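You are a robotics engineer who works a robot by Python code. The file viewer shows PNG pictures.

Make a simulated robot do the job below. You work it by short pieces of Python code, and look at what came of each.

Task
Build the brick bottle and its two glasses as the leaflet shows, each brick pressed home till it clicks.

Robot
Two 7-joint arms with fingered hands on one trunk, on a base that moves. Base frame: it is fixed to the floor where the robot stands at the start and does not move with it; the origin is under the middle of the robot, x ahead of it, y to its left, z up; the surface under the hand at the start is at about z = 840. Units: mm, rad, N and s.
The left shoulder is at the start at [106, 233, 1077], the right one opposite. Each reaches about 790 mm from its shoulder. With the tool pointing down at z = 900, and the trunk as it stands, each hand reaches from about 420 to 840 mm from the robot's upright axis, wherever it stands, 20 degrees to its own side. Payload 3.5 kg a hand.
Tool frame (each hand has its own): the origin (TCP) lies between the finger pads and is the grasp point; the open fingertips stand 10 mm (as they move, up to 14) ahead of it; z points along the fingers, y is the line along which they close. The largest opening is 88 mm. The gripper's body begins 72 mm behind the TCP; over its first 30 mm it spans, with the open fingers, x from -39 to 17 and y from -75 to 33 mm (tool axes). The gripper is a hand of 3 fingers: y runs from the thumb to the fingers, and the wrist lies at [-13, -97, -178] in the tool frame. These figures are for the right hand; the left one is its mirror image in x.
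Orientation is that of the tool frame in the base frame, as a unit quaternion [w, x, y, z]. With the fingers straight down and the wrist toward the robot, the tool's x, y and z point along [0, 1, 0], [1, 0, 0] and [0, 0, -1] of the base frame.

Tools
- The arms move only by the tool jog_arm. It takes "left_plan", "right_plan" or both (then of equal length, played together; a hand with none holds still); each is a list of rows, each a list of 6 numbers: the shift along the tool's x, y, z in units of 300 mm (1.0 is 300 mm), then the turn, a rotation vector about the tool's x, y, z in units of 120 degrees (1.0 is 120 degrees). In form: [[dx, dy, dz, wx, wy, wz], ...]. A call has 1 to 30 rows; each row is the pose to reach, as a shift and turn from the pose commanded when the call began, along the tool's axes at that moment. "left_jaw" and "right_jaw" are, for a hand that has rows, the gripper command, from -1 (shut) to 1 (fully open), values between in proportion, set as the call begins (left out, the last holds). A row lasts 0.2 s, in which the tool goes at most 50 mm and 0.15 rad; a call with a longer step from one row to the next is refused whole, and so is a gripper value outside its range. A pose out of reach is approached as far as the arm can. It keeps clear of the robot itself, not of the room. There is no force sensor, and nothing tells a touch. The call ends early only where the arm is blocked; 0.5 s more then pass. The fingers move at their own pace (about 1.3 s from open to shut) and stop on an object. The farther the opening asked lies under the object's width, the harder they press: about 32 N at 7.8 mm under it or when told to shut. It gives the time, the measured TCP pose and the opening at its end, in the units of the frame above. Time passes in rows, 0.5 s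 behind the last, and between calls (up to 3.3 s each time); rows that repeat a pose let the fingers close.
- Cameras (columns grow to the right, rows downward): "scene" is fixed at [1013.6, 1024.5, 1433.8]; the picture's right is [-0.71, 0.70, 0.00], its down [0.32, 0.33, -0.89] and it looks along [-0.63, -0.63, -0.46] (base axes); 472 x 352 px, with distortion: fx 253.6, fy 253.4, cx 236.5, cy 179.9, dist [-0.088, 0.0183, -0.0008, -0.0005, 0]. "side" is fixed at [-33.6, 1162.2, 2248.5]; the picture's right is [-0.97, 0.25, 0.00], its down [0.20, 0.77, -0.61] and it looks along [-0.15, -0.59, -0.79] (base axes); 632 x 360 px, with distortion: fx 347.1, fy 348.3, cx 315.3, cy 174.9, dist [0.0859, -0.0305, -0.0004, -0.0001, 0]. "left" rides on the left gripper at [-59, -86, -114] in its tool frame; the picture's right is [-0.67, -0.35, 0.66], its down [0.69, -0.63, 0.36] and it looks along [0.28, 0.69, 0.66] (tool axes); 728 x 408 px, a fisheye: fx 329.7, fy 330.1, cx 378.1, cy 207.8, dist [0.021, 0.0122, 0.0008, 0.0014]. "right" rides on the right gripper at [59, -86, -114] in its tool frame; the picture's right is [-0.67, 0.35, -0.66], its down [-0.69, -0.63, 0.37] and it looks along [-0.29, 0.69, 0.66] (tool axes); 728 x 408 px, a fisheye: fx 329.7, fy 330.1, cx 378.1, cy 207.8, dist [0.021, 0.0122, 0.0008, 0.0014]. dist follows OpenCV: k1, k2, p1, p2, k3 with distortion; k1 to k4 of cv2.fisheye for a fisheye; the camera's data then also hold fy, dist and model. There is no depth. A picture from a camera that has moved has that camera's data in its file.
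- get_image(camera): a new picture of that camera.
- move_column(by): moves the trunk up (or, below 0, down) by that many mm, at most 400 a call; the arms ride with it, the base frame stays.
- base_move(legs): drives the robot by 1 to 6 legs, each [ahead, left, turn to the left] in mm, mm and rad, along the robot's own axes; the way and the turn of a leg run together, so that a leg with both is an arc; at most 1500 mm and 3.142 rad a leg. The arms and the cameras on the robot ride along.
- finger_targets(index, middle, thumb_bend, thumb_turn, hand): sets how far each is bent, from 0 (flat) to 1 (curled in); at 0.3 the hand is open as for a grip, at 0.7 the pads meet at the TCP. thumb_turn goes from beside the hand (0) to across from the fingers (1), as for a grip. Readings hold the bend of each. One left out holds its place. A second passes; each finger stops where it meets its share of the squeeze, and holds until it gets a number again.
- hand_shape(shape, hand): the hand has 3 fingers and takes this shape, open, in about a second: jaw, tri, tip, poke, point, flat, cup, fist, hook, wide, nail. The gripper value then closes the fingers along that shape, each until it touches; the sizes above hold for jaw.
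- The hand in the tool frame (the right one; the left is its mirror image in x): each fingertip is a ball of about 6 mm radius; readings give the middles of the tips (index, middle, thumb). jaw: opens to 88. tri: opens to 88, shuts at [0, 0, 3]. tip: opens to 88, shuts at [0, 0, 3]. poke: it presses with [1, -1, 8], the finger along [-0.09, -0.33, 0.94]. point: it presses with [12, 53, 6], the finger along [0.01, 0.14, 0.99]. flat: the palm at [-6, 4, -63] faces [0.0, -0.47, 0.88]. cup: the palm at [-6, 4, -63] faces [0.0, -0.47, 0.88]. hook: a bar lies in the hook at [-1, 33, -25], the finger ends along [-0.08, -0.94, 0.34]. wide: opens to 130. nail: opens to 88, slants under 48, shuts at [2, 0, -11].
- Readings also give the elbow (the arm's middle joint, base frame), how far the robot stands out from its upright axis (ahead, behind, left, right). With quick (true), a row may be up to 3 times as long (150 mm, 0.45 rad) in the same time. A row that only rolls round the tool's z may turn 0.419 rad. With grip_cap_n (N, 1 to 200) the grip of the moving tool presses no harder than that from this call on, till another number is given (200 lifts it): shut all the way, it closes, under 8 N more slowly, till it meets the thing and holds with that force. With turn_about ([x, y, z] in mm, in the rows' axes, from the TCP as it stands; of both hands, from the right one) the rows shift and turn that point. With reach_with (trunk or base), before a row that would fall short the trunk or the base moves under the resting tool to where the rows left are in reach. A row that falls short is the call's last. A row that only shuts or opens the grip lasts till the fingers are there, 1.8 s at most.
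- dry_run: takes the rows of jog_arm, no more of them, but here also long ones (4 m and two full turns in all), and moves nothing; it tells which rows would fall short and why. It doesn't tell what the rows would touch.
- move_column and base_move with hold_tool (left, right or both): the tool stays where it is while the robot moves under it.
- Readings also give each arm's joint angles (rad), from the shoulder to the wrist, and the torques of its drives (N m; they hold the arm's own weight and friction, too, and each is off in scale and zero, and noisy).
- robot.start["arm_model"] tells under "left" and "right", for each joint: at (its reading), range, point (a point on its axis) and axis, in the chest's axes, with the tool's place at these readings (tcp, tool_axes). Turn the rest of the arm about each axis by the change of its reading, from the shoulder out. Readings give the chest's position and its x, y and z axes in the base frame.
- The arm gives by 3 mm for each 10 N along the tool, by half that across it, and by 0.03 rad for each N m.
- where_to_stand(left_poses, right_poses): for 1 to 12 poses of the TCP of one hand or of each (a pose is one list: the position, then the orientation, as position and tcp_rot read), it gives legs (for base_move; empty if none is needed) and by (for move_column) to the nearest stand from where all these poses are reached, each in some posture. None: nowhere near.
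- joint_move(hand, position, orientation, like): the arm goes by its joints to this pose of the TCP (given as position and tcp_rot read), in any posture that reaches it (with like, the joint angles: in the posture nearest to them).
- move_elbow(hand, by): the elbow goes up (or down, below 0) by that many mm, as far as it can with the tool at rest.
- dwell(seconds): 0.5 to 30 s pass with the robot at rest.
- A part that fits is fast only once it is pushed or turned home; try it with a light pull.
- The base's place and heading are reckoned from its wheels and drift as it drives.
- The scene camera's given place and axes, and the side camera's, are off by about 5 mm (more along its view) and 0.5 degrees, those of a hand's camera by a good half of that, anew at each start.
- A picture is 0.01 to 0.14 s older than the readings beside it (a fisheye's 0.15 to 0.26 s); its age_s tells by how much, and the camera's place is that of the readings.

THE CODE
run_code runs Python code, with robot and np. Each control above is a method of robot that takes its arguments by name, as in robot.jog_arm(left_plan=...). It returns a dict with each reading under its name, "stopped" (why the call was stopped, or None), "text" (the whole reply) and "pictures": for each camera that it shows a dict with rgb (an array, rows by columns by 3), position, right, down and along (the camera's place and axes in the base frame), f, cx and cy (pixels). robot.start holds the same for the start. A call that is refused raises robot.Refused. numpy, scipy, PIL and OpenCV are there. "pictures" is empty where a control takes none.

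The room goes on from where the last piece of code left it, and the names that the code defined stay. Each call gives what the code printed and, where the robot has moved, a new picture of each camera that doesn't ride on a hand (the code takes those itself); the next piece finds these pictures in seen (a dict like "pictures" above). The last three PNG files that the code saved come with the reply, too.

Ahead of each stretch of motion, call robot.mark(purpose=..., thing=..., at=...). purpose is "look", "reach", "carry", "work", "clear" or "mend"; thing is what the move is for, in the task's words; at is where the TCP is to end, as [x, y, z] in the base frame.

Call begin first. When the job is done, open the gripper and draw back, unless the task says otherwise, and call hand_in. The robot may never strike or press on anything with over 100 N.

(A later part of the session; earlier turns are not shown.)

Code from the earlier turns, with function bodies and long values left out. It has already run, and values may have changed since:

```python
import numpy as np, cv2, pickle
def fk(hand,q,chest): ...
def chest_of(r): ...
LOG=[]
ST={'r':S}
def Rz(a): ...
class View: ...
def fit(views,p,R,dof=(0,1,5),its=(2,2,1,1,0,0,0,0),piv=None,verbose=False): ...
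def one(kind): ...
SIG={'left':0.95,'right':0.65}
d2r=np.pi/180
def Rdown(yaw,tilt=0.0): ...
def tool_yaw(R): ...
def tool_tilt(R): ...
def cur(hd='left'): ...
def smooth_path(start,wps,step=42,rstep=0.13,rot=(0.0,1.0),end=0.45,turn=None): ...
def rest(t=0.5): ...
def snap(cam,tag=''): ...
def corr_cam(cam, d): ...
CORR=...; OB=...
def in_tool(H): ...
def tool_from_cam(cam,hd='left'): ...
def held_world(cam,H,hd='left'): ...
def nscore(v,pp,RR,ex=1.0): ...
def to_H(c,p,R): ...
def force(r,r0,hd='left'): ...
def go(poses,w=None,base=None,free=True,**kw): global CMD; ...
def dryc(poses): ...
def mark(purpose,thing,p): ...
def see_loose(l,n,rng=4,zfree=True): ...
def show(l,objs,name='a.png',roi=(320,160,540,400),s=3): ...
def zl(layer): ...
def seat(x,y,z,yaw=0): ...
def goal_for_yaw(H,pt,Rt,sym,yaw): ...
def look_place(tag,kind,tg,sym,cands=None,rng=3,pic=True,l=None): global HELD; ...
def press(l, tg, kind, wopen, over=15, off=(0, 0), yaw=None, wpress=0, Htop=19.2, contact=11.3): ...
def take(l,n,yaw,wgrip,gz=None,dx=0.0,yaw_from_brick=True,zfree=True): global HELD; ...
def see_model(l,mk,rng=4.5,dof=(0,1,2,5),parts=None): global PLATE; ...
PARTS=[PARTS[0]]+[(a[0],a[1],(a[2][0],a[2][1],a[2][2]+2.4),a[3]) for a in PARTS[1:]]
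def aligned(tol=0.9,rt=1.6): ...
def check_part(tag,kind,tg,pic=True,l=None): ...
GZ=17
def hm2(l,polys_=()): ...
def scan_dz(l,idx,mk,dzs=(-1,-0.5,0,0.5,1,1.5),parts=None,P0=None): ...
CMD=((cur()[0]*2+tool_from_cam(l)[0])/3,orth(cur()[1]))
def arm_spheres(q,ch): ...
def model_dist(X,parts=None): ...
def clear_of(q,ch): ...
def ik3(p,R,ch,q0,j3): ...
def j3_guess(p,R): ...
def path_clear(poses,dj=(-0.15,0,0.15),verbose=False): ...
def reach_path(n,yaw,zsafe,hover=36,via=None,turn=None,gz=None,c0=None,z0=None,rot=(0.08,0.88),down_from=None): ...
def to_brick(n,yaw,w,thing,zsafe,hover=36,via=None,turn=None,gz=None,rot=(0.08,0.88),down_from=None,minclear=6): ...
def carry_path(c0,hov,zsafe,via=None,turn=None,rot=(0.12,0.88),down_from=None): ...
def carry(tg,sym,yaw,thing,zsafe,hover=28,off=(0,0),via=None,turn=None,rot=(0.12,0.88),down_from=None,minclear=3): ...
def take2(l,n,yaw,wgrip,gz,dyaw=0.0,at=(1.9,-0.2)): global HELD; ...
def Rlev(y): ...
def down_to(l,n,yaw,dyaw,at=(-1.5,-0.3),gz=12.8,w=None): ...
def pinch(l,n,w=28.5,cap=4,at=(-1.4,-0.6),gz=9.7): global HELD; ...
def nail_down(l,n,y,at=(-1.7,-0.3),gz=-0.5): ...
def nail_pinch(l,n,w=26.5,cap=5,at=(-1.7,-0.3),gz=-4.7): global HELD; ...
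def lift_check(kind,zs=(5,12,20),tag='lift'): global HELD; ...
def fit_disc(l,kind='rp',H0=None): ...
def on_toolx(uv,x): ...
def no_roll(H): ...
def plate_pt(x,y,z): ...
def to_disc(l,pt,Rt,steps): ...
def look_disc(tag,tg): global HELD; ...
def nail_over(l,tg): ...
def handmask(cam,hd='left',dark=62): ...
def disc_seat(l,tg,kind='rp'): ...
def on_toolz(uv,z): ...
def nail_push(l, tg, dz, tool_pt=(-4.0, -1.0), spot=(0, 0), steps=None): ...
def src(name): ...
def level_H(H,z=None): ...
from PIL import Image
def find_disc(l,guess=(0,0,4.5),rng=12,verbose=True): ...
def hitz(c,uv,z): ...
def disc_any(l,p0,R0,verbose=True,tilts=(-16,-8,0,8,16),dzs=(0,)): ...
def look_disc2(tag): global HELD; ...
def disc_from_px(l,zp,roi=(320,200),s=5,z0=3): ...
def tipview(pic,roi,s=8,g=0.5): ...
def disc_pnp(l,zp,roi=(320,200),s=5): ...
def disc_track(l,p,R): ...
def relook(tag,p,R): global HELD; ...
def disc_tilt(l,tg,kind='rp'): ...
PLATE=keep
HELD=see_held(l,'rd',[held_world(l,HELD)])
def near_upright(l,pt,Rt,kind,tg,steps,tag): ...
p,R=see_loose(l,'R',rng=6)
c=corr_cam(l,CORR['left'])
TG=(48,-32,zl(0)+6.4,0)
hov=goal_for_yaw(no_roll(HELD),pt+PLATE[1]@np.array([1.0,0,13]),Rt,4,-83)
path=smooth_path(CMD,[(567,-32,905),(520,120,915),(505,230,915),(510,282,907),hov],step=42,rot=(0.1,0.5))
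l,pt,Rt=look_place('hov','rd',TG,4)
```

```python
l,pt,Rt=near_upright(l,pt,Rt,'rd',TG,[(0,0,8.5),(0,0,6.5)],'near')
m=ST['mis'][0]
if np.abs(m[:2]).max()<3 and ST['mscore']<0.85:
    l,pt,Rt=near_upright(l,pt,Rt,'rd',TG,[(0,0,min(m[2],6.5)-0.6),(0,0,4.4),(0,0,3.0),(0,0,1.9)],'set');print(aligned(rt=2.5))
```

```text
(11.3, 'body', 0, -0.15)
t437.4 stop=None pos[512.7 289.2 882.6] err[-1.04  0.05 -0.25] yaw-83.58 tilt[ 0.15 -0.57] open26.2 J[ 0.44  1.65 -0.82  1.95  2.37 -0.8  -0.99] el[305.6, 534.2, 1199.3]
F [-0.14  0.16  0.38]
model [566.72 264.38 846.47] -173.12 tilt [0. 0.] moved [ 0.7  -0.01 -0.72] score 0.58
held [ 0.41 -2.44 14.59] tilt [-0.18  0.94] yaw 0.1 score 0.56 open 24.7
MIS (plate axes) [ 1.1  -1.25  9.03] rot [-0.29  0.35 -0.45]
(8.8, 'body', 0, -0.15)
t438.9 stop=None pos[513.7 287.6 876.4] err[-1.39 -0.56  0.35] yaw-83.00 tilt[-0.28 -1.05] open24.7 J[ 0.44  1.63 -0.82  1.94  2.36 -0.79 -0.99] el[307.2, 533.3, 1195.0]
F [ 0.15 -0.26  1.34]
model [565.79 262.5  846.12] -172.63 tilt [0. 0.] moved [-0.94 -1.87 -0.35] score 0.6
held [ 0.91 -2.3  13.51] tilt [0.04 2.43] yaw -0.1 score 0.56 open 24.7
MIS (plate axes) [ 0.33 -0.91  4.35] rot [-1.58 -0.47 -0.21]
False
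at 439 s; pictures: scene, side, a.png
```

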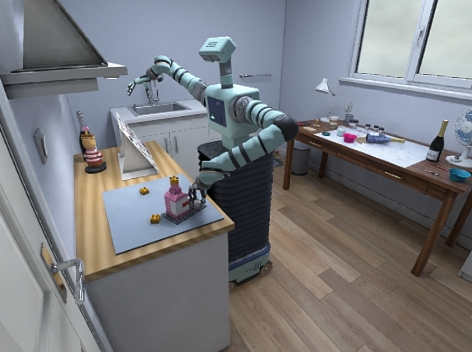

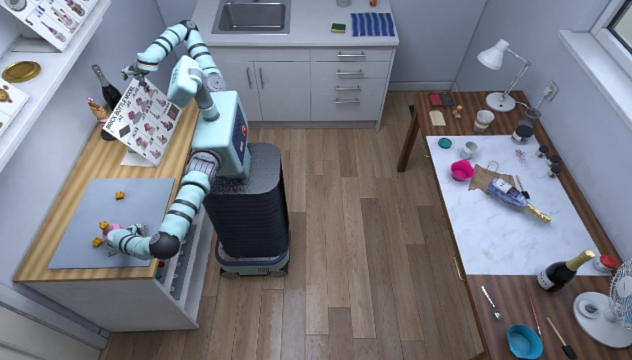

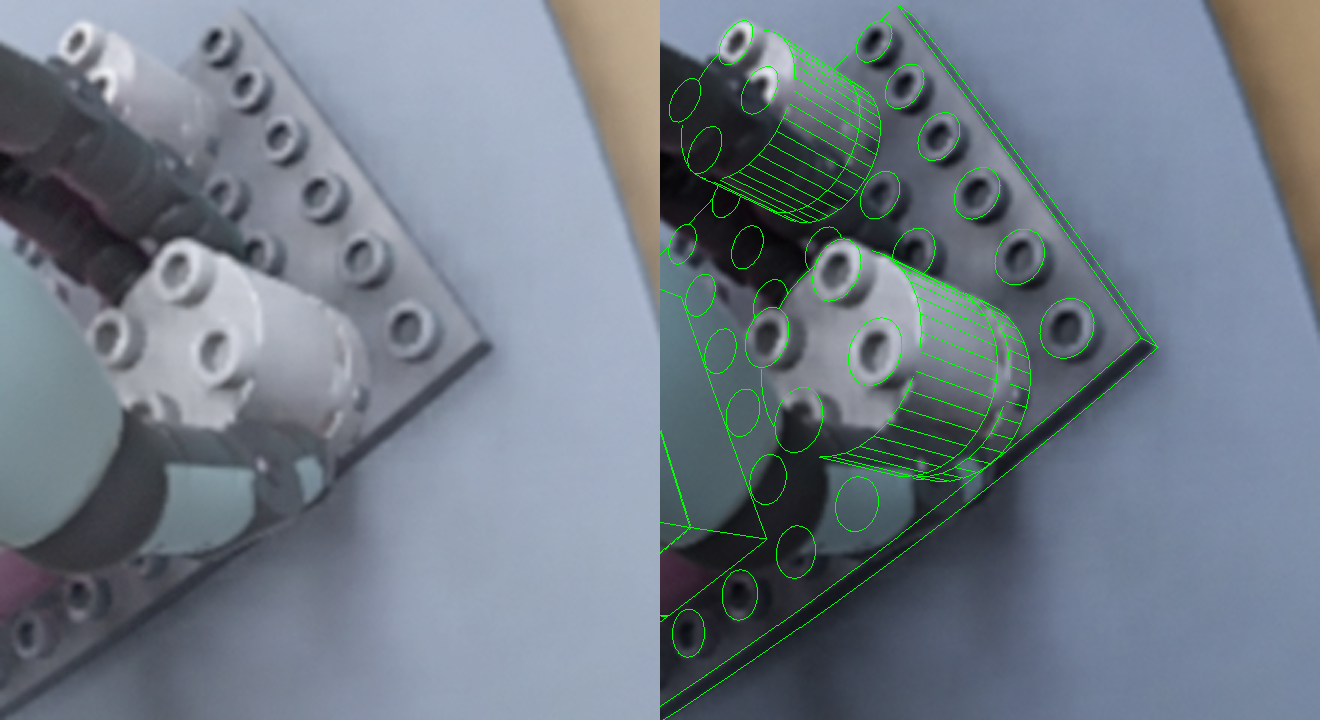

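```python
c=corr_cam(l,CORR['left']);p,R=held_world(l,HELD);e=p+[0,0,15]-c['position'];e/=abs(e[2]);m=ST['mis'][0]
m2=m+PLATE[1].T@e*(m[2]-3.7);print(m2)
if np.abs(m2[:2]).max()<0.7:
    mark('work','white round brick',CMD[0]+[0,0,10])
    press(l,TG,'rd',42,over=16,wpress=0,yaw=-83);rest()
    l=check_part('pressed','rd',TG,pic=False)
    show(l,[(PARTS+[('whiter2','rd',TG[:3],0.0)],*PLATE)],'a.png',roi=(340,200,480,345),s=5)
```

```text
[-0.03 -0.42  3.7 ]
t440.6 stop=None pos[513.2 289.5 899.9] err[0.51 2.39 0.23] yaw-83.01 tilt[ 0.36 -0.32] open41.1 J[ 0.44  1.69 -0.8   1.98  2.39 -0.8  -0.96] el[300.3, 532.9, 1211.6]
t444.1 stop=None pos[512.6 289.  889.3] err[-0.09  1.89 12.63] yaw-82.78 tilt[ 1.15 -0.04] open0.3 J[ 0.48  1.66 -0.86  1.96  2.35 -0.77 -0.98] el[309.5, 534.5, 1206.8]
F [-2.89  6.85 32.09] tips [[-5.1, -4.5, 0.5], [9.0, -1.6, 1.8], [1.9, 1.2, -0.8]]
model [564.78 261.74 845.73] -172.84 tilt [0. 0.] moved [-1.   -0.77 -0.39] score 0.54
SEAT z 0.98 with tilt -0.95 [-2.02 -2.  ] scores [0.86, 0.84, 0.78, 0.83, 0.91, 0.89]
at 445 s; pictures: scene, side, a.png
```

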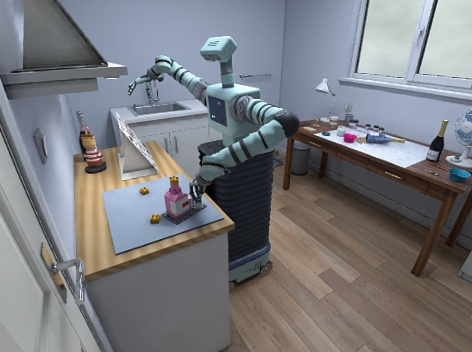

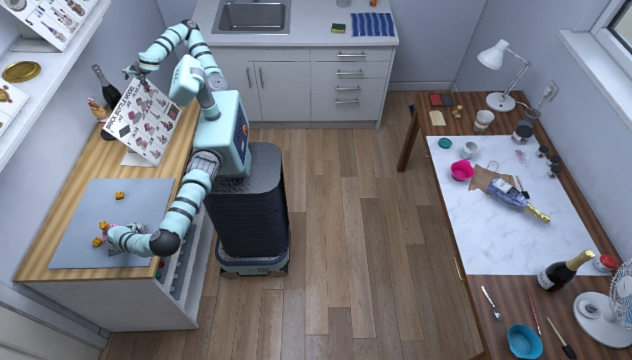

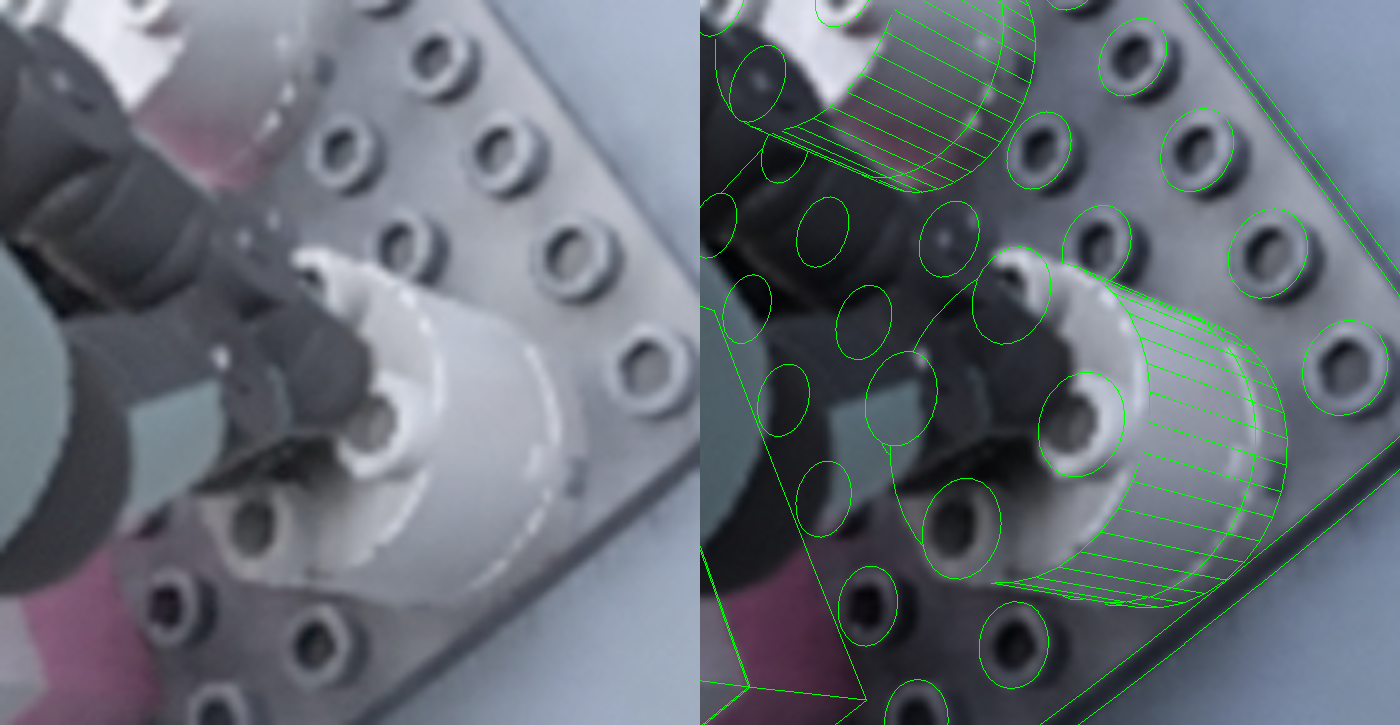

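```python
def darkmask(l,thr=78,roi=(300,180,430,330)):
    g=cv2.GaussianBlur(l['rgb'].astype(np.float32).mean(2),(0,0),0.8);m=np.zeros(g.shape,np.uint8)
    m[roi[1]:roi[3],roi[0]:roi[2]]=g[roi[1]:roi[3],roi[0]:roi[2]]<thr
    m=cv2.morphologyEx(m,cv2.MORPH_OPEN,cv2.getStructuringElement(cv2.MORPH_ELLIPSE,(13,13)))
    return handmask(l)*(1-cv2.dilate(m,np.ones((5,5),np.uint8)))
def glass_scan(l,tg,kind,parts,mk,zs=(-1,-0.5,0,0.5,1,1.5,2,3)):
    c=corr_cam(l,CORR['left']);out=[]
    for dz in zs:
        v=View(c,parts+[('new',kind,(tg[0],tg[1],tg[2]+dz),0.0)],mk,SIG['left']);p,R,inf=fit([v],*PLATE,(0,1,2,5),(0,0,0),piv=(30,0,15));v.prep(v.cam,p,R,0);out.append(round(float(v.rms),2))
    print(dict(zip(zs,out)))
mk=darkmask(l,95);glass_scan(l,TG,'rd',PARTS,mk)
c=corr_cam(l,CORR['left']);v=View(c,one('rd'),mk,SIG['left']);pt,Rt=seat(*TG)
print([round(float(nscore(v,pt+[0,0,dz],Rt,0)),3) for dz in (-1,-0.5,0,0.5,1,1.5,2,3)])
Image.fromarray(cv2.resize((l['rgb']*(0.4+0.6*mk[...,None]))[200:345,340:480].astype(np.uint8),None,fx=6,fy=6,interpolation=cv2.INTER_CUBIC)).save('a.png')
keep=[PLATE[0].copy(),PLATE[1].copy()];l1=[p_ for cn,p_ in LOG if p_['tag']=='pressed'][-2]
PLATE=[np.array([566.27,264.82,846.53]),Rz(-172.84*d2r)];mk1=darkmask(l1,95);glass_scan(l1,(48,32,zl(0)+6.4),'rd',PARTS[:-1],mk1)
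c=corr_cam(l1,CORR['left']);v=View(c,one('rd'),mk1,SIG['left']);pt,Rt=seat(48,32,zl(0)+6.4)
print([round(float(nscore(v,pt+[0,0,dz],Rt,0)),3) for dz in (-1,-0.5,0,0.5,1,1.5,2,3)]);PLATE=keep
```

```text
{-1: 17.13, -0.5: 17.06, 0: 16.95, 0.5: 16.79, 1: 16.82, 1.5: 17.0, 2: 17.21, 3: 17.62}
[0.82, 0.796, 0.761, 0.752, 0.761, 0.793, 0.829, 0.888]
{-1: 11.82, -0.5: 11.76, 0: 11.8, 0.5: 11.81, 1: 11.91, 1.5: 11.98, 2: 12.05, 3: 12.08}
[0.889, 0.875, 0.884, 0.912, 0.955, 0.972, 0.989, 0.986]
at 445 s; pictures: a.png
```

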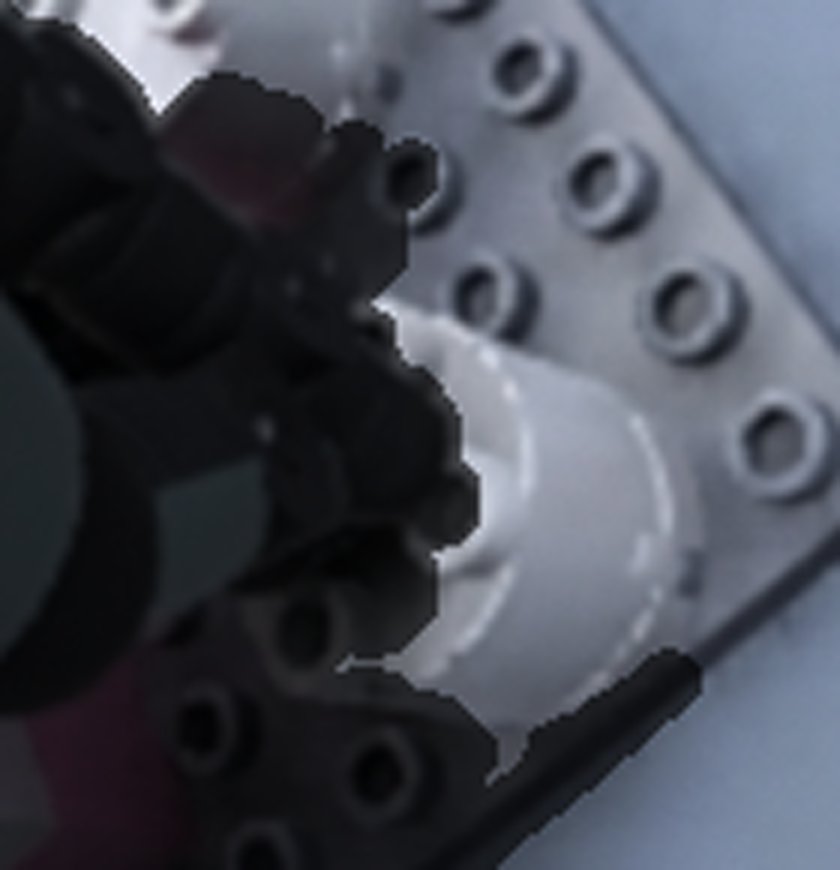

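```python
lb=l
r=go([(CMD[0]+PLATE[1]@np.array([0,1.0,0])-[0,0,z],CMD[1]) for z in (2,4)],free=False);r=rest();print('F',force(r,ST['r0']),r['left_fingertips'])
l=check_part('pressed2','rd',TG,pic=False)
mk=darkmask(l,95);glass_scan(l,TG,'rd',PARTS,mk)
c=corr_cam(l,CORR['left']);v=View(c,one('rd'),mk,SIG['left']);pt,Rt=seat(*TG)
print([round(float(nscore(v,pt+[0,0,dz],Rt,0)),3) for dz in (-1,-0.5,0,0.5,1,1.5,2,3)])
show(l,[(PARTS+[('whiter2','rd',TG[:3],0.0)],*PLATE)],'a.png',roi=(340,200,480,345),s=5)
```

```text
t445.5 stop=None pos[512.4 288.7 889.1] err[-2.19  1.12 17.6 ] yaw-82.78 tilt[1.37 0.09] open0.3 J[ 0.48  1.66 -0.86  1.96  2.34 -0.76 -0.97] el[308.6, 533.5, 1206.1]
F [-0.49 11.14 41.54] [[-4.7, -3.6, 1.0], [7.8, 0.2, 1.8], [1.1, 1.1, -0.1]]
model [568.24 263.54 847.17] -172.76 tilt [0. 0.] moved [3.46 1.8  1.44] score 0.55
SEAT z 4.12 with tilt 3.88 [ 0.98 -0.82] scores [0.9, 0.91, 0.91, 0.92, 0.89, 0.87]
{-1: 16.31, -0.5: 16.28, 0: 16.28, 0.5: 16.23, 1: 16.32, 1.5: 16.43, 2: 16.51, 3: 16.59}
[0.855, 0.842, 0.826, 0.849, 0.855, 0.873, 0.875, 0.853]
at 446 s; pictures: scene, side, a.png
```

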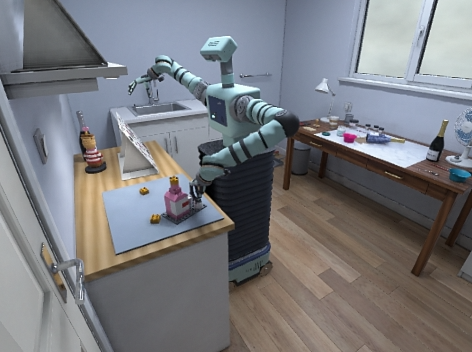

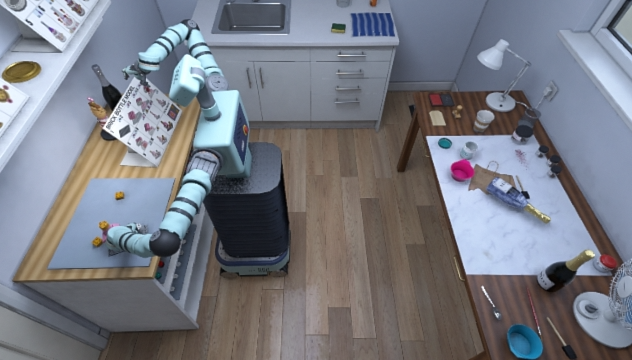

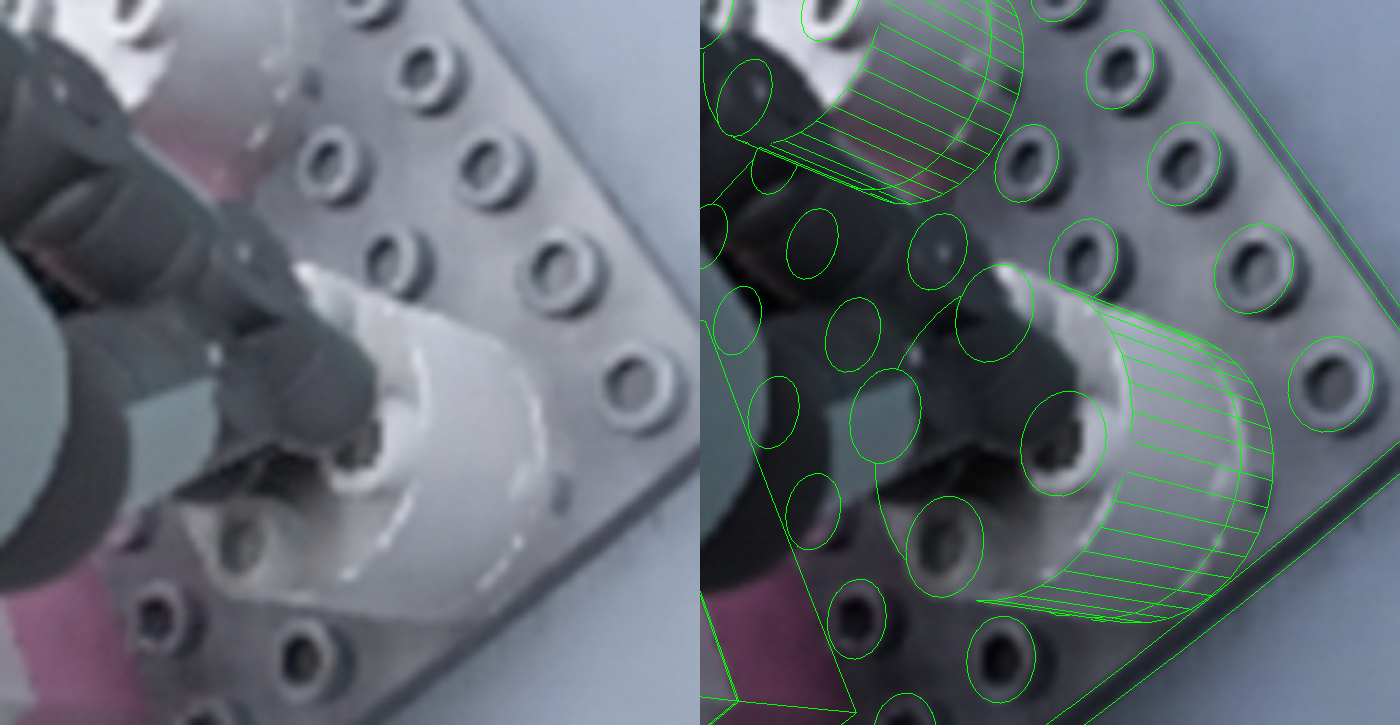

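```python
PARTS.append(('whiter2','rd',TG[:3],0.0))
mark('reach','gold brick',OB['M'][1]+[0,0,GZ])
z0=cur()[0][2];c0=CMD
go([(np.array([*c0[0][:2],z]),c0[1]) for z in (z0-6,z0+3,z0+10)],free=False)
go([(np.array([c0[0][0]-4,c0[0][1]-3,z0+18]),c0[1]),(np.array([c0[0][0]-6,c0[0][1]-8,z0+22]),c0[1]),(np.array([c0[0][0]-6,c0[0][1]-8,z0+22]),c0[1])],w=46);rest()
l=snap('left','chkglass');see_model(l,handmask(l))
for i in (-4,-3,-2,-1):
    print(PARTS[i][0]);scan_dz(l,[len(PARTS)+i],hm2(l))
show(l,[(PARTS,*PLATE)],'a.png',roi=(350,170,490,345),s=5)
```

```text
t447.2 stop=None pos[515.4 288.8 901.7] err[0.81 1.22 2.2 ] yaw-83.23 tilt[0.34 0.02] open0.3 J[ 0.49  1.69 -0.85  1.98  2.38 -0.81 -0.96] el[305.3, 533.4, 1214.8]
t448.3 stop=None pos[507.4 280.1 913.1] err[-1.19  0.52  1.6 ] yaw-83.23 tilt[0.34 0.02] open43.9 J[ 0.5   1.71 -0.84  2.03  2.37 -0.79 -0.91] el[301.0, 532.4, 1223.1]
model [567.13 261.09 846.74] -173.38 tilt [0. 0.] moved [-1.11 -2.45 -0.43] score 0.57
whitef1
dz (-1, -0.5, 0, 0.5, 1, 1.5) scores [0.5706, 0.5702, 0.5718, 0.5712, 0.5713, 0.5711]
whitef2
dz (-1, -0.5, 0, 0.5, 1, 1.5) scores [0.5705, 0.5706, 0.5718, 0.5688, 0.568, 0.5665]
whiter1
dz (-1, -0.5, 0, 0.5, 1, 1.5) scores [0.5763, 0.5732, 0.5718, 0.572, 0.5777, 0.5834]
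whiter2
dz (-1, -0.5, 0, 0.5, 1, 1.5) scores [0.6104, 0.5812, 0.5718, 0.5701, 0.583, 0.611]
at 449 s; pictures: scene, side, a.png
```

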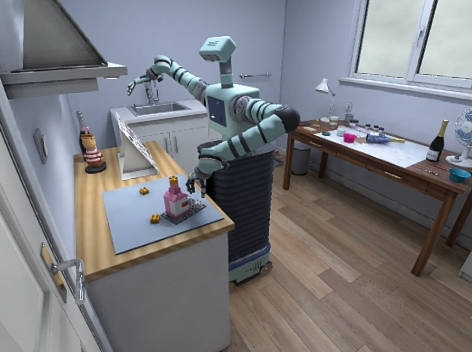

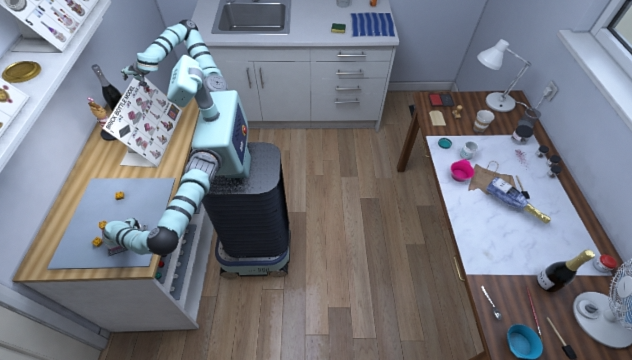

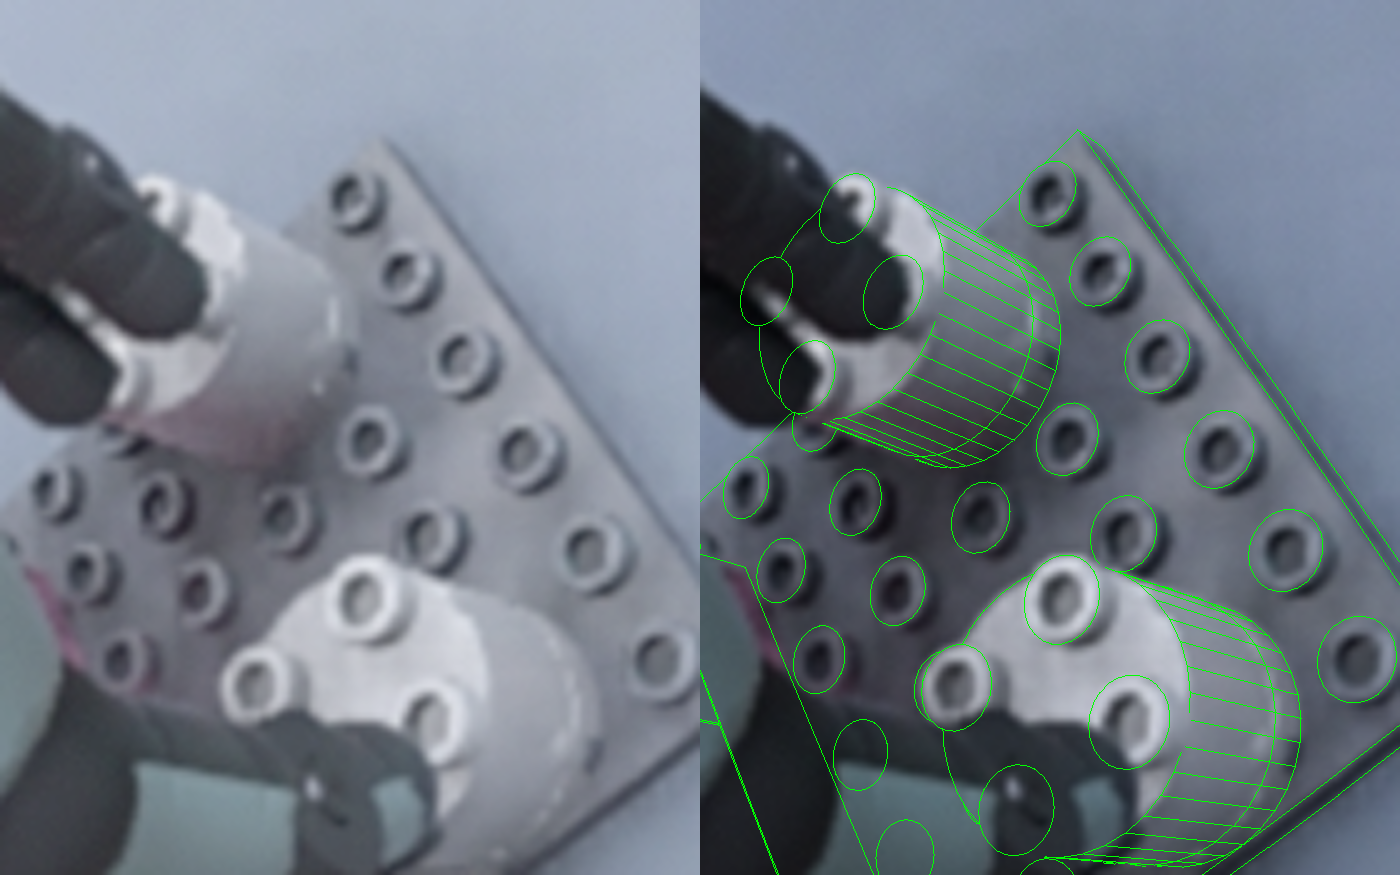

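```python
OB['M']=(OB['M'][0],np.array([618.5,17.5,847.3]),Rz(4.5*d2r))
over=(OB['M'][1]+[0,0,GZ+32],Rdown(-85.5*d2r));res=[]
for via in ([(505,170,915),(560,50,910)],[(510,150,915),(570,30,910)],[(520,150,915)],[(505,120,915),(550,20,910)]):
    path=smooth_path(CMD,via+[over],step=42);cl=path_clear(path);print(via,len(path),cl,dryc(path));res.append((cl[0],path))
print(path_clear([(OB['M'][1]+[0,0,GZ],over[1])]))
```

```text
[(505, 170, 915), (560, 50, 910)] 9 (18.4, 'forearm', 8, -0.15) every row is in reach
[(510, 150, 915), (570, 30, 910)] 9 (18.4, 'forearm', 8, -0.15) every row is in reach
[(520, 150, 915)] 8 (17.6, 'forearm', 6, -0.15) every row is in reach
[(505, 120, 915), (550, 20, 910)] 9 (18.4, 'forearm', 8, -0.15) every row is in reach
(18.2, 'forearm', 0, -0.15)
at 449 s; pictures: scene, side
```

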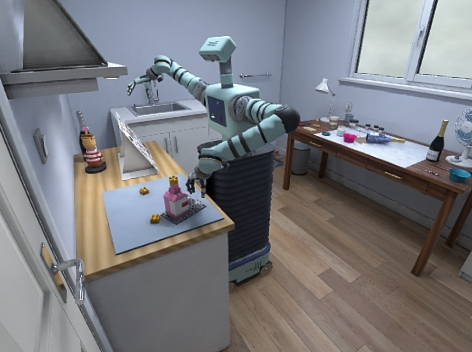

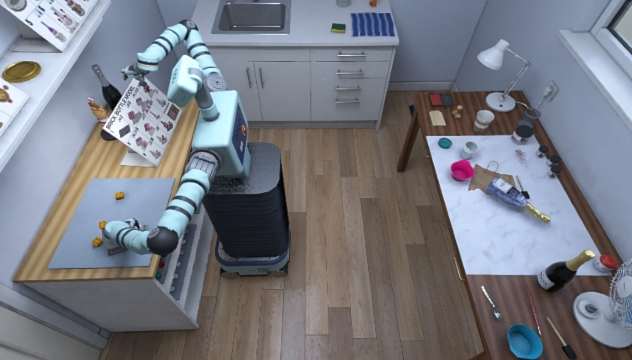

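```python
g1=j3_guess(np.array([568,-35.3,862.]),Rdown(-100.4*d2r));g2=j3_guess(np.array([571.3,-31.2,896.8]),Rdown(-99.9*d2r));print(g1,-1.1,g2,-1.09,j3_guess(*over))
print(path_clear([(OB['M'][1]+[0,0,GZ],over[1])],dj=(-0.3,0.3)))
if abs(g1+1.1)<0.15 and abs(g2+1.09)<0.15:
    path=res[1][1];go(path);r=rest()
    print('actual clear',clear_of(np.array(r['left_joint angles']),chest_of(r)))
    l=snap('left','overM');p,R=see_loose(l,'M',rng=6);c=corr_cam(l,CORR['left']);print(in_tool(to_H(c,p,R)));OB['M']=(OB['M'][0],p,R)
    show(l,[(OB['M'][0],p,R)],'a.png',roi=(300,150,520,400),s=3)
```

```text
-0.41350455881553233 -1.1 -0.410457361181942 -1.09 -0.3252243680669351
(9.7, 'forearm', 0, -0.3)
at 449 s; pictures: none, as the robot has not moved
```

```python
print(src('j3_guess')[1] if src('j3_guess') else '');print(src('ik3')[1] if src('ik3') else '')
ch=chest_of(ST['r']);q0=np.array(ST['r']['left_joint angles']);print(q0,j3_guess(*cur()))
qR=np.array([1.09,0.68,-1.1,1.47,1.89,-1.11,-0.41])
for y in (-85.5,4.5):
  for j3 in (-0.3,-0.6,-0.9,-1.1,-1.3):
    q,e=ik3(OB['M'][1]+[0,0,GZ],Rdown(y*d2r),ch,qR,j3);P_,R_,pts,ax=fk('left',q,ch);print(y,j3,q.round(2),round(e,3),clear_of(q,ch),np.round(pts[3]))
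for cn,p_ in LOG[-62:]:
    rd=p_.get('read')
    if rd and p_['tag'] and cn=='left':
        pT,RT=tool_from_cam(p_);print(p_['tag'],pT.round(),round(tool_yaw(RT)),np.round(rd['left_joint angles'],2),round(float(j3_guess(pT,RT)),2))
```

```text
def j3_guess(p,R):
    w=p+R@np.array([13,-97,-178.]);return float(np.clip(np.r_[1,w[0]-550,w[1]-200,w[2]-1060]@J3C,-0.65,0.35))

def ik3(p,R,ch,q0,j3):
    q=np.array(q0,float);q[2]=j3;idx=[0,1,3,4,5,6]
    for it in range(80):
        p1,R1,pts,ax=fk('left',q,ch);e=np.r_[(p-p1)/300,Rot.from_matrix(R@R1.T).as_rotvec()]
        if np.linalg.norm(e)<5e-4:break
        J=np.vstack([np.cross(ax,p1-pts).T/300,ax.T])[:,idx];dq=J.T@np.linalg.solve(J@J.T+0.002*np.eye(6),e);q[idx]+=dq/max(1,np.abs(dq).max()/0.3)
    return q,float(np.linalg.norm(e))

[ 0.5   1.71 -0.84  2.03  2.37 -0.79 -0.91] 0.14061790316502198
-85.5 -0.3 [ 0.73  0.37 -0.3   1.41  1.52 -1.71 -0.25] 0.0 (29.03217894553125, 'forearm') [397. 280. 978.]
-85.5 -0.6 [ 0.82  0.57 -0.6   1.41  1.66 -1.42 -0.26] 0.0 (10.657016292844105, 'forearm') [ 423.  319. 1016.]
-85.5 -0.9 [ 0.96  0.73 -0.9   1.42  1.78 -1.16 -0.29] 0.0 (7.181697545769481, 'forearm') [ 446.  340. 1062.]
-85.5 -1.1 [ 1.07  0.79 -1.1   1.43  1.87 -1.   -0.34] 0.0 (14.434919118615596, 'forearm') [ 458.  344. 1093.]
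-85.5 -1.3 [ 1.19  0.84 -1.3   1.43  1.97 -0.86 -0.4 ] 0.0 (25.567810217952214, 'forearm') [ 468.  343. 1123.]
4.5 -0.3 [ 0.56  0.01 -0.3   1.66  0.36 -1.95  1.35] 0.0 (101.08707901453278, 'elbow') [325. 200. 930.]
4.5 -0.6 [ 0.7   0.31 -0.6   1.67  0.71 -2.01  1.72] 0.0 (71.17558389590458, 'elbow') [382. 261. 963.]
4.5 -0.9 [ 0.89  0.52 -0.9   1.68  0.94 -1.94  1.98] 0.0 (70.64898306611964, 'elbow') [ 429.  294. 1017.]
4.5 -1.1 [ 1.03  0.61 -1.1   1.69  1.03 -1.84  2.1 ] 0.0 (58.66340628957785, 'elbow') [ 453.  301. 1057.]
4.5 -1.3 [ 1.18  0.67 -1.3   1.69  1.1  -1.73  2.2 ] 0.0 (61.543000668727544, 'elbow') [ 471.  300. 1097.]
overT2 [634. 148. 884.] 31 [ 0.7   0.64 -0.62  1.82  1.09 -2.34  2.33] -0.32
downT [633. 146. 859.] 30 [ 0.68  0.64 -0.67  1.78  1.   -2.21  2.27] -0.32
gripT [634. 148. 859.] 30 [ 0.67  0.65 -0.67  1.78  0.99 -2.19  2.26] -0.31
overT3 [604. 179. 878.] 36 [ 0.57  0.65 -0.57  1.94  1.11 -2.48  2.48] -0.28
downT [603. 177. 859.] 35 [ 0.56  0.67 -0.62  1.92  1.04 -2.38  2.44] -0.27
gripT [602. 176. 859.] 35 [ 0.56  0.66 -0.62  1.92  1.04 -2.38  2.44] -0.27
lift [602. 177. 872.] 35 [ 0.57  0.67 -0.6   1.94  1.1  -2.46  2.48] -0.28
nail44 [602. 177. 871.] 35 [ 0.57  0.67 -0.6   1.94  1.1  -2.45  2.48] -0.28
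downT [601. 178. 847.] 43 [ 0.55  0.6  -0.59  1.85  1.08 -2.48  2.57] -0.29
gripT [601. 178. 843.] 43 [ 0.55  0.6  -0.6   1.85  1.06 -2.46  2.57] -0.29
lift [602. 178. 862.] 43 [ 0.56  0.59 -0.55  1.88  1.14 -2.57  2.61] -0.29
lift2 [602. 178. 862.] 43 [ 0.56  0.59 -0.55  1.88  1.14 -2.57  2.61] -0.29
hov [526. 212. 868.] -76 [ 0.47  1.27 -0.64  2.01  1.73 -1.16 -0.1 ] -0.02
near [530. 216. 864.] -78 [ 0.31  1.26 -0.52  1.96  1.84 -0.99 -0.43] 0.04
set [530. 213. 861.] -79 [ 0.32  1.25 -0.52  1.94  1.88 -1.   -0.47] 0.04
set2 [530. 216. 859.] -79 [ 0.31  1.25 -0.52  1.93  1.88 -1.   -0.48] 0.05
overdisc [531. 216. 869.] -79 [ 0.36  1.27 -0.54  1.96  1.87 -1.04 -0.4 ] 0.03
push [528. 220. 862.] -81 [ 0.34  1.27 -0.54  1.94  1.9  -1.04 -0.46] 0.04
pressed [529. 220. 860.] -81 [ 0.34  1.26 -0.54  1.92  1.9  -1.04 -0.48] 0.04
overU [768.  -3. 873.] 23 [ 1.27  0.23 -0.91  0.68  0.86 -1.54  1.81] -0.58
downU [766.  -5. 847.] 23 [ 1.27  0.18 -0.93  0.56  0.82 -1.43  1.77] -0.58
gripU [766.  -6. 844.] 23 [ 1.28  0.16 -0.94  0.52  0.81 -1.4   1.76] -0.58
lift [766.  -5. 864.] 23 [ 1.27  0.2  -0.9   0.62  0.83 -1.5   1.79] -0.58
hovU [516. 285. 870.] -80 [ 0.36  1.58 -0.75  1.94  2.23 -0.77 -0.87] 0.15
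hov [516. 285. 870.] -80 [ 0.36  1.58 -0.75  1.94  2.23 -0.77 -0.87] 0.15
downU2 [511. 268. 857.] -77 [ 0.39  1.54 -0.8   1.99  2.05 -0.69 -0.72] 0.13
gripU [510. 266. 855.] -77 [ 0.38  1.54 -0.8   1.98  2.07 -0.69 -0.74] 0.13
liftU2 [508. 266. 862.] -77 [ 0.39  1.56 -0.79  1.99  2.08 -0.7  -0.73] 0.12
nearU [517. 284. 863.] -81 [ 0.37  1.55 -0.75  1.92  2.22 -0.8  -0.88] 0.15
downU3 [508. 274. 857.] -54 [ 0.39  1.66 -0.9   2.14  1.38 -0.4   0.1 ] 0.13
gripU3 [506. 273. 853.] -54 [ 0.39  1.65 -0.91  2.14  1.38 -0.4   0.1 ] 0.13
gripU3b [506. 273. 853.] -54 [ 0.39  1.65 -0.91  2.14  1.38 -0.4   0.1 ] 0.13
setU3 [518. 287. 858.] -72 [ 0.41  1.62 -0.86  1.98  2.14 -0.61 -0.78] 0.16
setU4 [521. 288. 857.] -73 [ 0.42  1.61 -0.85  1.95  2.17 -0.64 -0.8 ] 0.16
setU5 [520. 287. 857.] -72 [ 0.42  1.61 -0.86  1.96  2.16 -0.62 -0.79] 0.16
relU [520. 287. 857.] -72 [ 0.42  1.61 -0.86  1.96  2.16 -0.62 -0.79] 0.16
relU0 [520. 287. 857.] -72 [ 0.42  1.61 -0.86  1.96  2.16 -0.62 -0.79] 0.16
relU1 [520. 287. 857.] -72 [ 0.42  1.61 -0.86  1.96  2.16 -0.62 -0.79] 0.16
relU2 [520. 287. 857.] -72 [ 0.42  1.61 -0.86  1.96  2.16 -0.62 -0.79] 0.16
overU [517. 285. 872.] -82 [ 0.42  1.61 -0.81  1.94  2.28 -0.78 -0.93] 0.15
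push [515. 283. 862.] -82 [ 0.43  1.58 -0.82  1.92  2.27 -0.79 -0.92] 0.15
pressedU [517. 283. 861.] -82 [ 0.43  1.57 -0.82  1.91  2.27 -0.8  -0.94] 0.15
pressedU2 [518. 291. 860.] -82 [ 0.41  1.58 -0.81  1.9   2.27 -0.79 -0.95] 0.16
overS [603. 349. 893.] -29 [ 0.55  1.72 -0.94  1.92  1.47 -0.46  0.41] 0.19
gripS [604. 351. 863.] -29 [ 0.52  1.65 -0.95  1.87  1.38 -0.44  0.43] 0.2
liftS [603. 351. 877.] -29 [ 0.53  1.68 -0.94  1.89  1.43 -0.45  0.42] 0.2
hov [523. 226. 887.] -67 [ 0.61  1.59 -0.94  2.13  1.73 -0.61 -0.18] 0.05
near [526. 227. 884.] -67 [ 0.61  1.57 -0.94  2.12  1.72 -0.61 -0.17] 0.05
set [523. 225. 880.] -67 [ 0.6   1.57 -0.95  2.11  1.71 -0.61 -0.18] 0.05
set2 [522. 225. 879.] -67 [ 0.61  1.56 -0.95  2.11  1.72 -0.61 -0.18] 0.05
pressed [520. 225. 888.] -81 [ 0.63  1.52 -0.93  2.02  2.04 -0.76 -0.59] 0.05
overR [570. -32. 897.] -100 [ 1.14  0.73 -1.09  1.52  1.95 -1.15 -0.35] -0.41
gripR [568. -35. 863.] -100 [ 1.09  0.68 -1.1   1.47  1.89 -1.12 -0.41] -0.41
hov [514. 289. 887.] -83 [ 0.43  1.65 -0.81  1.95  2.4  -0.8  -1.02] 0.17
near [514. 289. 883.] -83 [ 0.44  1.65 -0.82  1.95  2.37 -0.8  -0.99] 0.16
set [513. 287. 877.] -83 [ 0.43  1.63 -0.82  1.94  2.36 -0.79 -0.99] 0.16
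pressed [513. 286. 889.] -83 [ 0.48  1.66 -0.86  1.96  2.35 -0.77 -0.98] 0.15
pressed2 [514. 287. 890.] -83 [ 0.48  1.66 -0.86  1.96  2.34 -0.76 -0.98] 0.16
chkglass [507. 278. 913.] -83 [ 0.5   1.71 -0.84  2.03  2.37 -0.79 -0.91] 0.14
at 449 s; pictures: none, as the robot has not moved
```

```python
def path_clear(poses,dj=(-0.6,-0.85,-1.1),verbose=False):
    ch=chest_of(ST['r']);out=[]
    for d in dj:
        q=np.array(ST['r']['left_joint angles'])
        for i,(p,R) in enumerate(poses):
            q,e=ik3(p,R,ch,q,d);c=clear_of(q,ch);out.append((round(c[0],1),c[1],i,d))
            if verbose and d==dj[len(dj)//2]: print(i,np.round(p),round(tool_yaw(R)),c,round(e,3),q.round(2))
    return min(out)
over=(OB['M'][1]+[0,0,GZ+32],Rdown(4.5*d2r));res=[]
for via in ([(505,170,915),(560,50,910)],[(510,150,915),(570,30,910)],[(520,150,915)]):
  for rot in ((0.1,0.95),(0.25,0.95)):
    path=smooth_path(CMD,via+[over],step=42,rot=rot);cl=path_clear(path);print(via,rot,len(path),cl,dryc(path));res.append((cl[0],path))
path_clear(res[0][1],verbose=True)
```

```text
[(505, 170, 915), (560, 50, 910)] (0.1, 0.95) 14 (35.8, 'body', 0, -1.1) every row is in reach
[(505, 170, 915), (560, 50, 910)] (0.25, 0.95) 15 (31.0, 'wrist', 1, -1.1) every row is in reach
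[(510, 150, 915), (570, 30, 910)] (0.1, 0.95) 14 (34.6, 'body', 0, -1.1) every row is in reach
[(510, 150, 915), (570, 30, 910)] (0.25, 0.95) 15 (28.6, 'wrist', 1, -1.1) every row is in reach
[(520, 150, 915)] (0.1, 0.95) 14 (32.4, 'body', 0, -1.1) every row is in reach
[(520, 150, 915)] (0.25, 0.95) 15 (23.6, 'wrist', 1, -1.1) every row is in reach
0 [507. 251. 913.] -83 (35.836815661502015, 'body') 0.0 [ 0.56  1.63 -0.85  2.06  2.22 -0.8  -0.73]
1 [507. 229. 913.] -76 (39.13224709250045, 'wrist') 0.0 [ 0.58  1.6  -0.85  2.13  1.98 -0.73 -0.43]
2 [507. 207. 914.] -69 (44.23431531506017, 'body') 0.0 [ 0.6   1.56 -0.85  2.19  1.7  -0.71 -0.05]
3 [509. 186. 914.] -62 (50.09451008126871, 'thumb') 0.0 [ 0.62  1.49 -0.85  2.24  1.45 -0.78  0.32]
4 [513. 165. 914.] -54 (51.254613985460935, 'thumb') 0.0 [ 0.65  1.41 -0.85  2.27  1.27 -0.91  0.65]
5 [519. 144. 914.] -47 (56.56392415572806, 'thumb') 0.0 [ 0.67  1.31 -0.85  2.28  1.16 -1.08  0.93]
6 [527. 124. 913.] -40 (68.39965665331134, 'thumb') 0.0 [ 0.7   1.19 -0.85  2.27  1.11 -1.27  1.15]
7 [535. 104. 912.] -33 (84.65644930662708, 'thumb') 0.0 [ 0.73  1.07 -0.85  2.24  1.08 -1.46  1.35]
8 [545.  85. 911.] -25 (100.64191818611692, 'forearm') 0.0 [ 0.76  0.95 -0.85  2.19  1.07 -1.64  1.53]
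9 [556.  67. 910.] -18 (92.00973645237494, 'forearm') 0.0 [ 0.79  0.83 -0.85  2.13  1.07 -1.8   1.68]
10 [570.  50. 907.] -11 (83.7668271865914, 'elbow') 0.0 [ 0.82  0.73 -0.85  2.04  1.07 -1.93  1.82]
11 [586.  36. 904.] -3 (77.83417801141155, 'elbow') 0.0 [ 0.85  0.64 -0.85  1.93  1.07 -2.03  1.94]
12 [604.  26. 900.] 4 (72.90711495570434, 'elbow') 0.0 [ 0.89  0.56 -0.85  1.81  1.06 -2.1   2.05]
13 [618.  18. 896.] 4 (69.48602709739225, 'elbow') 0.0 [ 0.92  0.53 -0.85  1.73  1.03 -2.05  2.01]
at 449 s; pictures: scene, side
```

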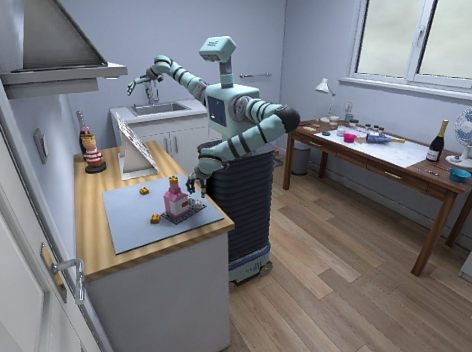

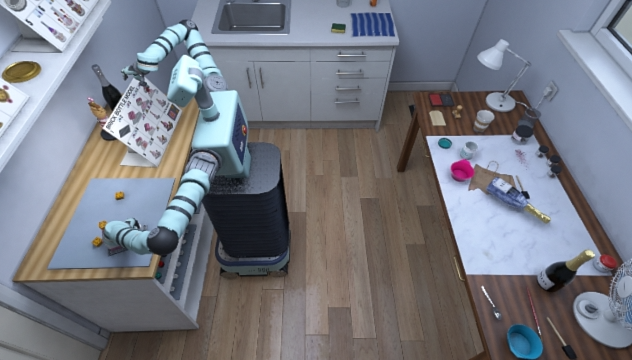

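```python
go(res[4][1]);r=rest()
l=snap('left','overM');p,R=see_loose(l,'M',rng=6);c=corr_cam(l,CORR['left']);print(in_tool(to_H(c,p,R)));OB['M']=(OB['M'][0],p,R)
show(l,[(OB['M'][0],p,R)],'a.png',roi=(300,150,520,400),s=3)
```

```text
t452.6 stop=None pos[618.7  17.9 896.2] err[ 0.2  0.4 -0.1] yaw4.46 tilt[0.07 0.25] open44.7 J[ 1.06  0.64 -1.04  1.77  1.15 -1.98  2.15] el[463.5, 301.8, 1067.3]
M seen at [619.87  17.67 848.07] 3.3 diff [1.37 0.17 0.77] score 0.49
(array([-0.38,  1.45, 50.4 ]), array([0.32, 0.15]), 91.27894078364517)
at 453 s; pictures: scene, side, a.png
```

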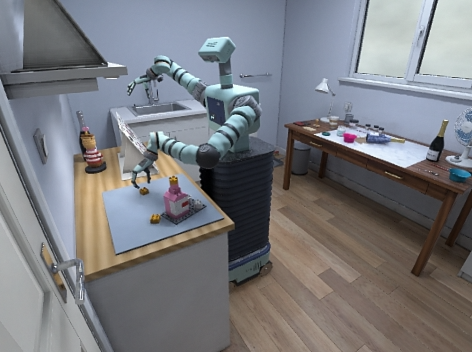

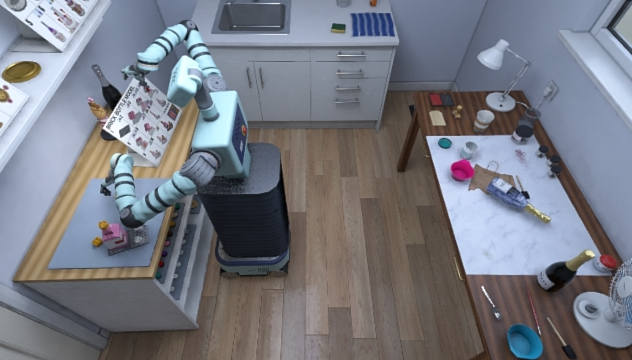

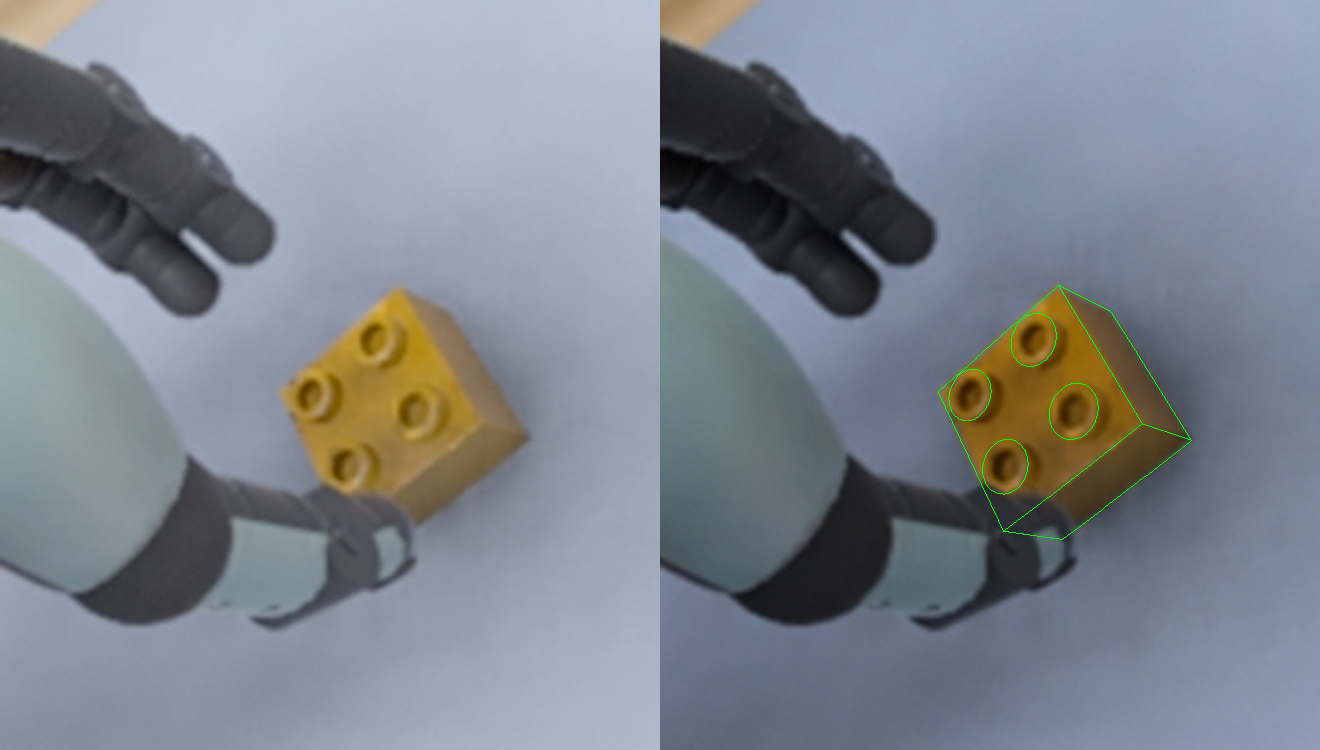

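```python
l=take(l,'M',4,26,dx=-0.5);print(ST['r']['left_fingertips'])
TG=(48,32,zl(0)+25.6,0)
pt,Rt=seat(*TG);hov=goal_for_yaw(no_roll(HELD),pt+PLATE[1]@np.array([1.0,0,13]),Rt,4,-83);print(hov[0],tool_yaw(hov[1]),tool_tilt(hov[1]));res=[]
for via in ([(617,19,905),(530,120,920),(512,205,922)],[(617,19,905),(515,130,920),(505,205,922)]):
  for rot in ((0.15,0.9),(0.15,1.0)):
    path=smooth_path(CMD,via+[hov],step=42,rot=rot);cl=path_clear(path[:-1]);print(len(path),cl,path_clear(path[-1:]),dryc(path));res.append(path)
print(path_clear([(hov[0]-[1,0,13],hov[1])]))
```

```text
M seen at [619.9   17.71 848.01] 3.3 diff [ 0.03  0.04 -0.06] score 0.49
t454.1 stop=None pos[621.3  17.2 863.3] err[ 0.56  0.24 -1.71] yaw3.16 tilt[ 0.01 -0.32] open44.7 J[ 1.01  0.63 -1.08  1.72  1.03 -1.85  2.08] el[451.5, 304.5, 1053.8]
t 455.4 open 26.7 tips [[-5.2, 20.5, 3.2], [10.0, 20.4, 2.3], [-0.2, -18.4, 2.5]] bend [0.58, 0.57, 0.58, 1.0] pos [621.3, 17.2, 863.4] None
held [ 0.14 -0.42 16.18] tilt [-0.82  1.51] yaw 89.8 score 0.51 open 26.8
[[-5.9, 19.3, 3.0], [10.0, 20.4, 2.3], [0.4, -20.7, 3.5]]
[522.   223.64 908.17] -83.54280643919597 [ 0.17 -1.5 ]
15 (23.6, 'wrist', 13, -1.1) (15.1, 'wrist', 0, -1.1) every row is in reach
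14 (22.7, 'wrist', 12, -1.1) (15.1, 'wrist', 0, -1.1) every row is in reach
15 (26.5, 'wrist', 13, -1.1) (15.1, 'wrist', 0, -1.1) every row is in reach
14 (24.1, 'wrist', 12, -1.1) (15.1, 'wrist', 0, -1.1) every row is in reach
(11.1, 'wrist', 0, -1.1)
at 456 s; pictures: scene, side, b.png
```

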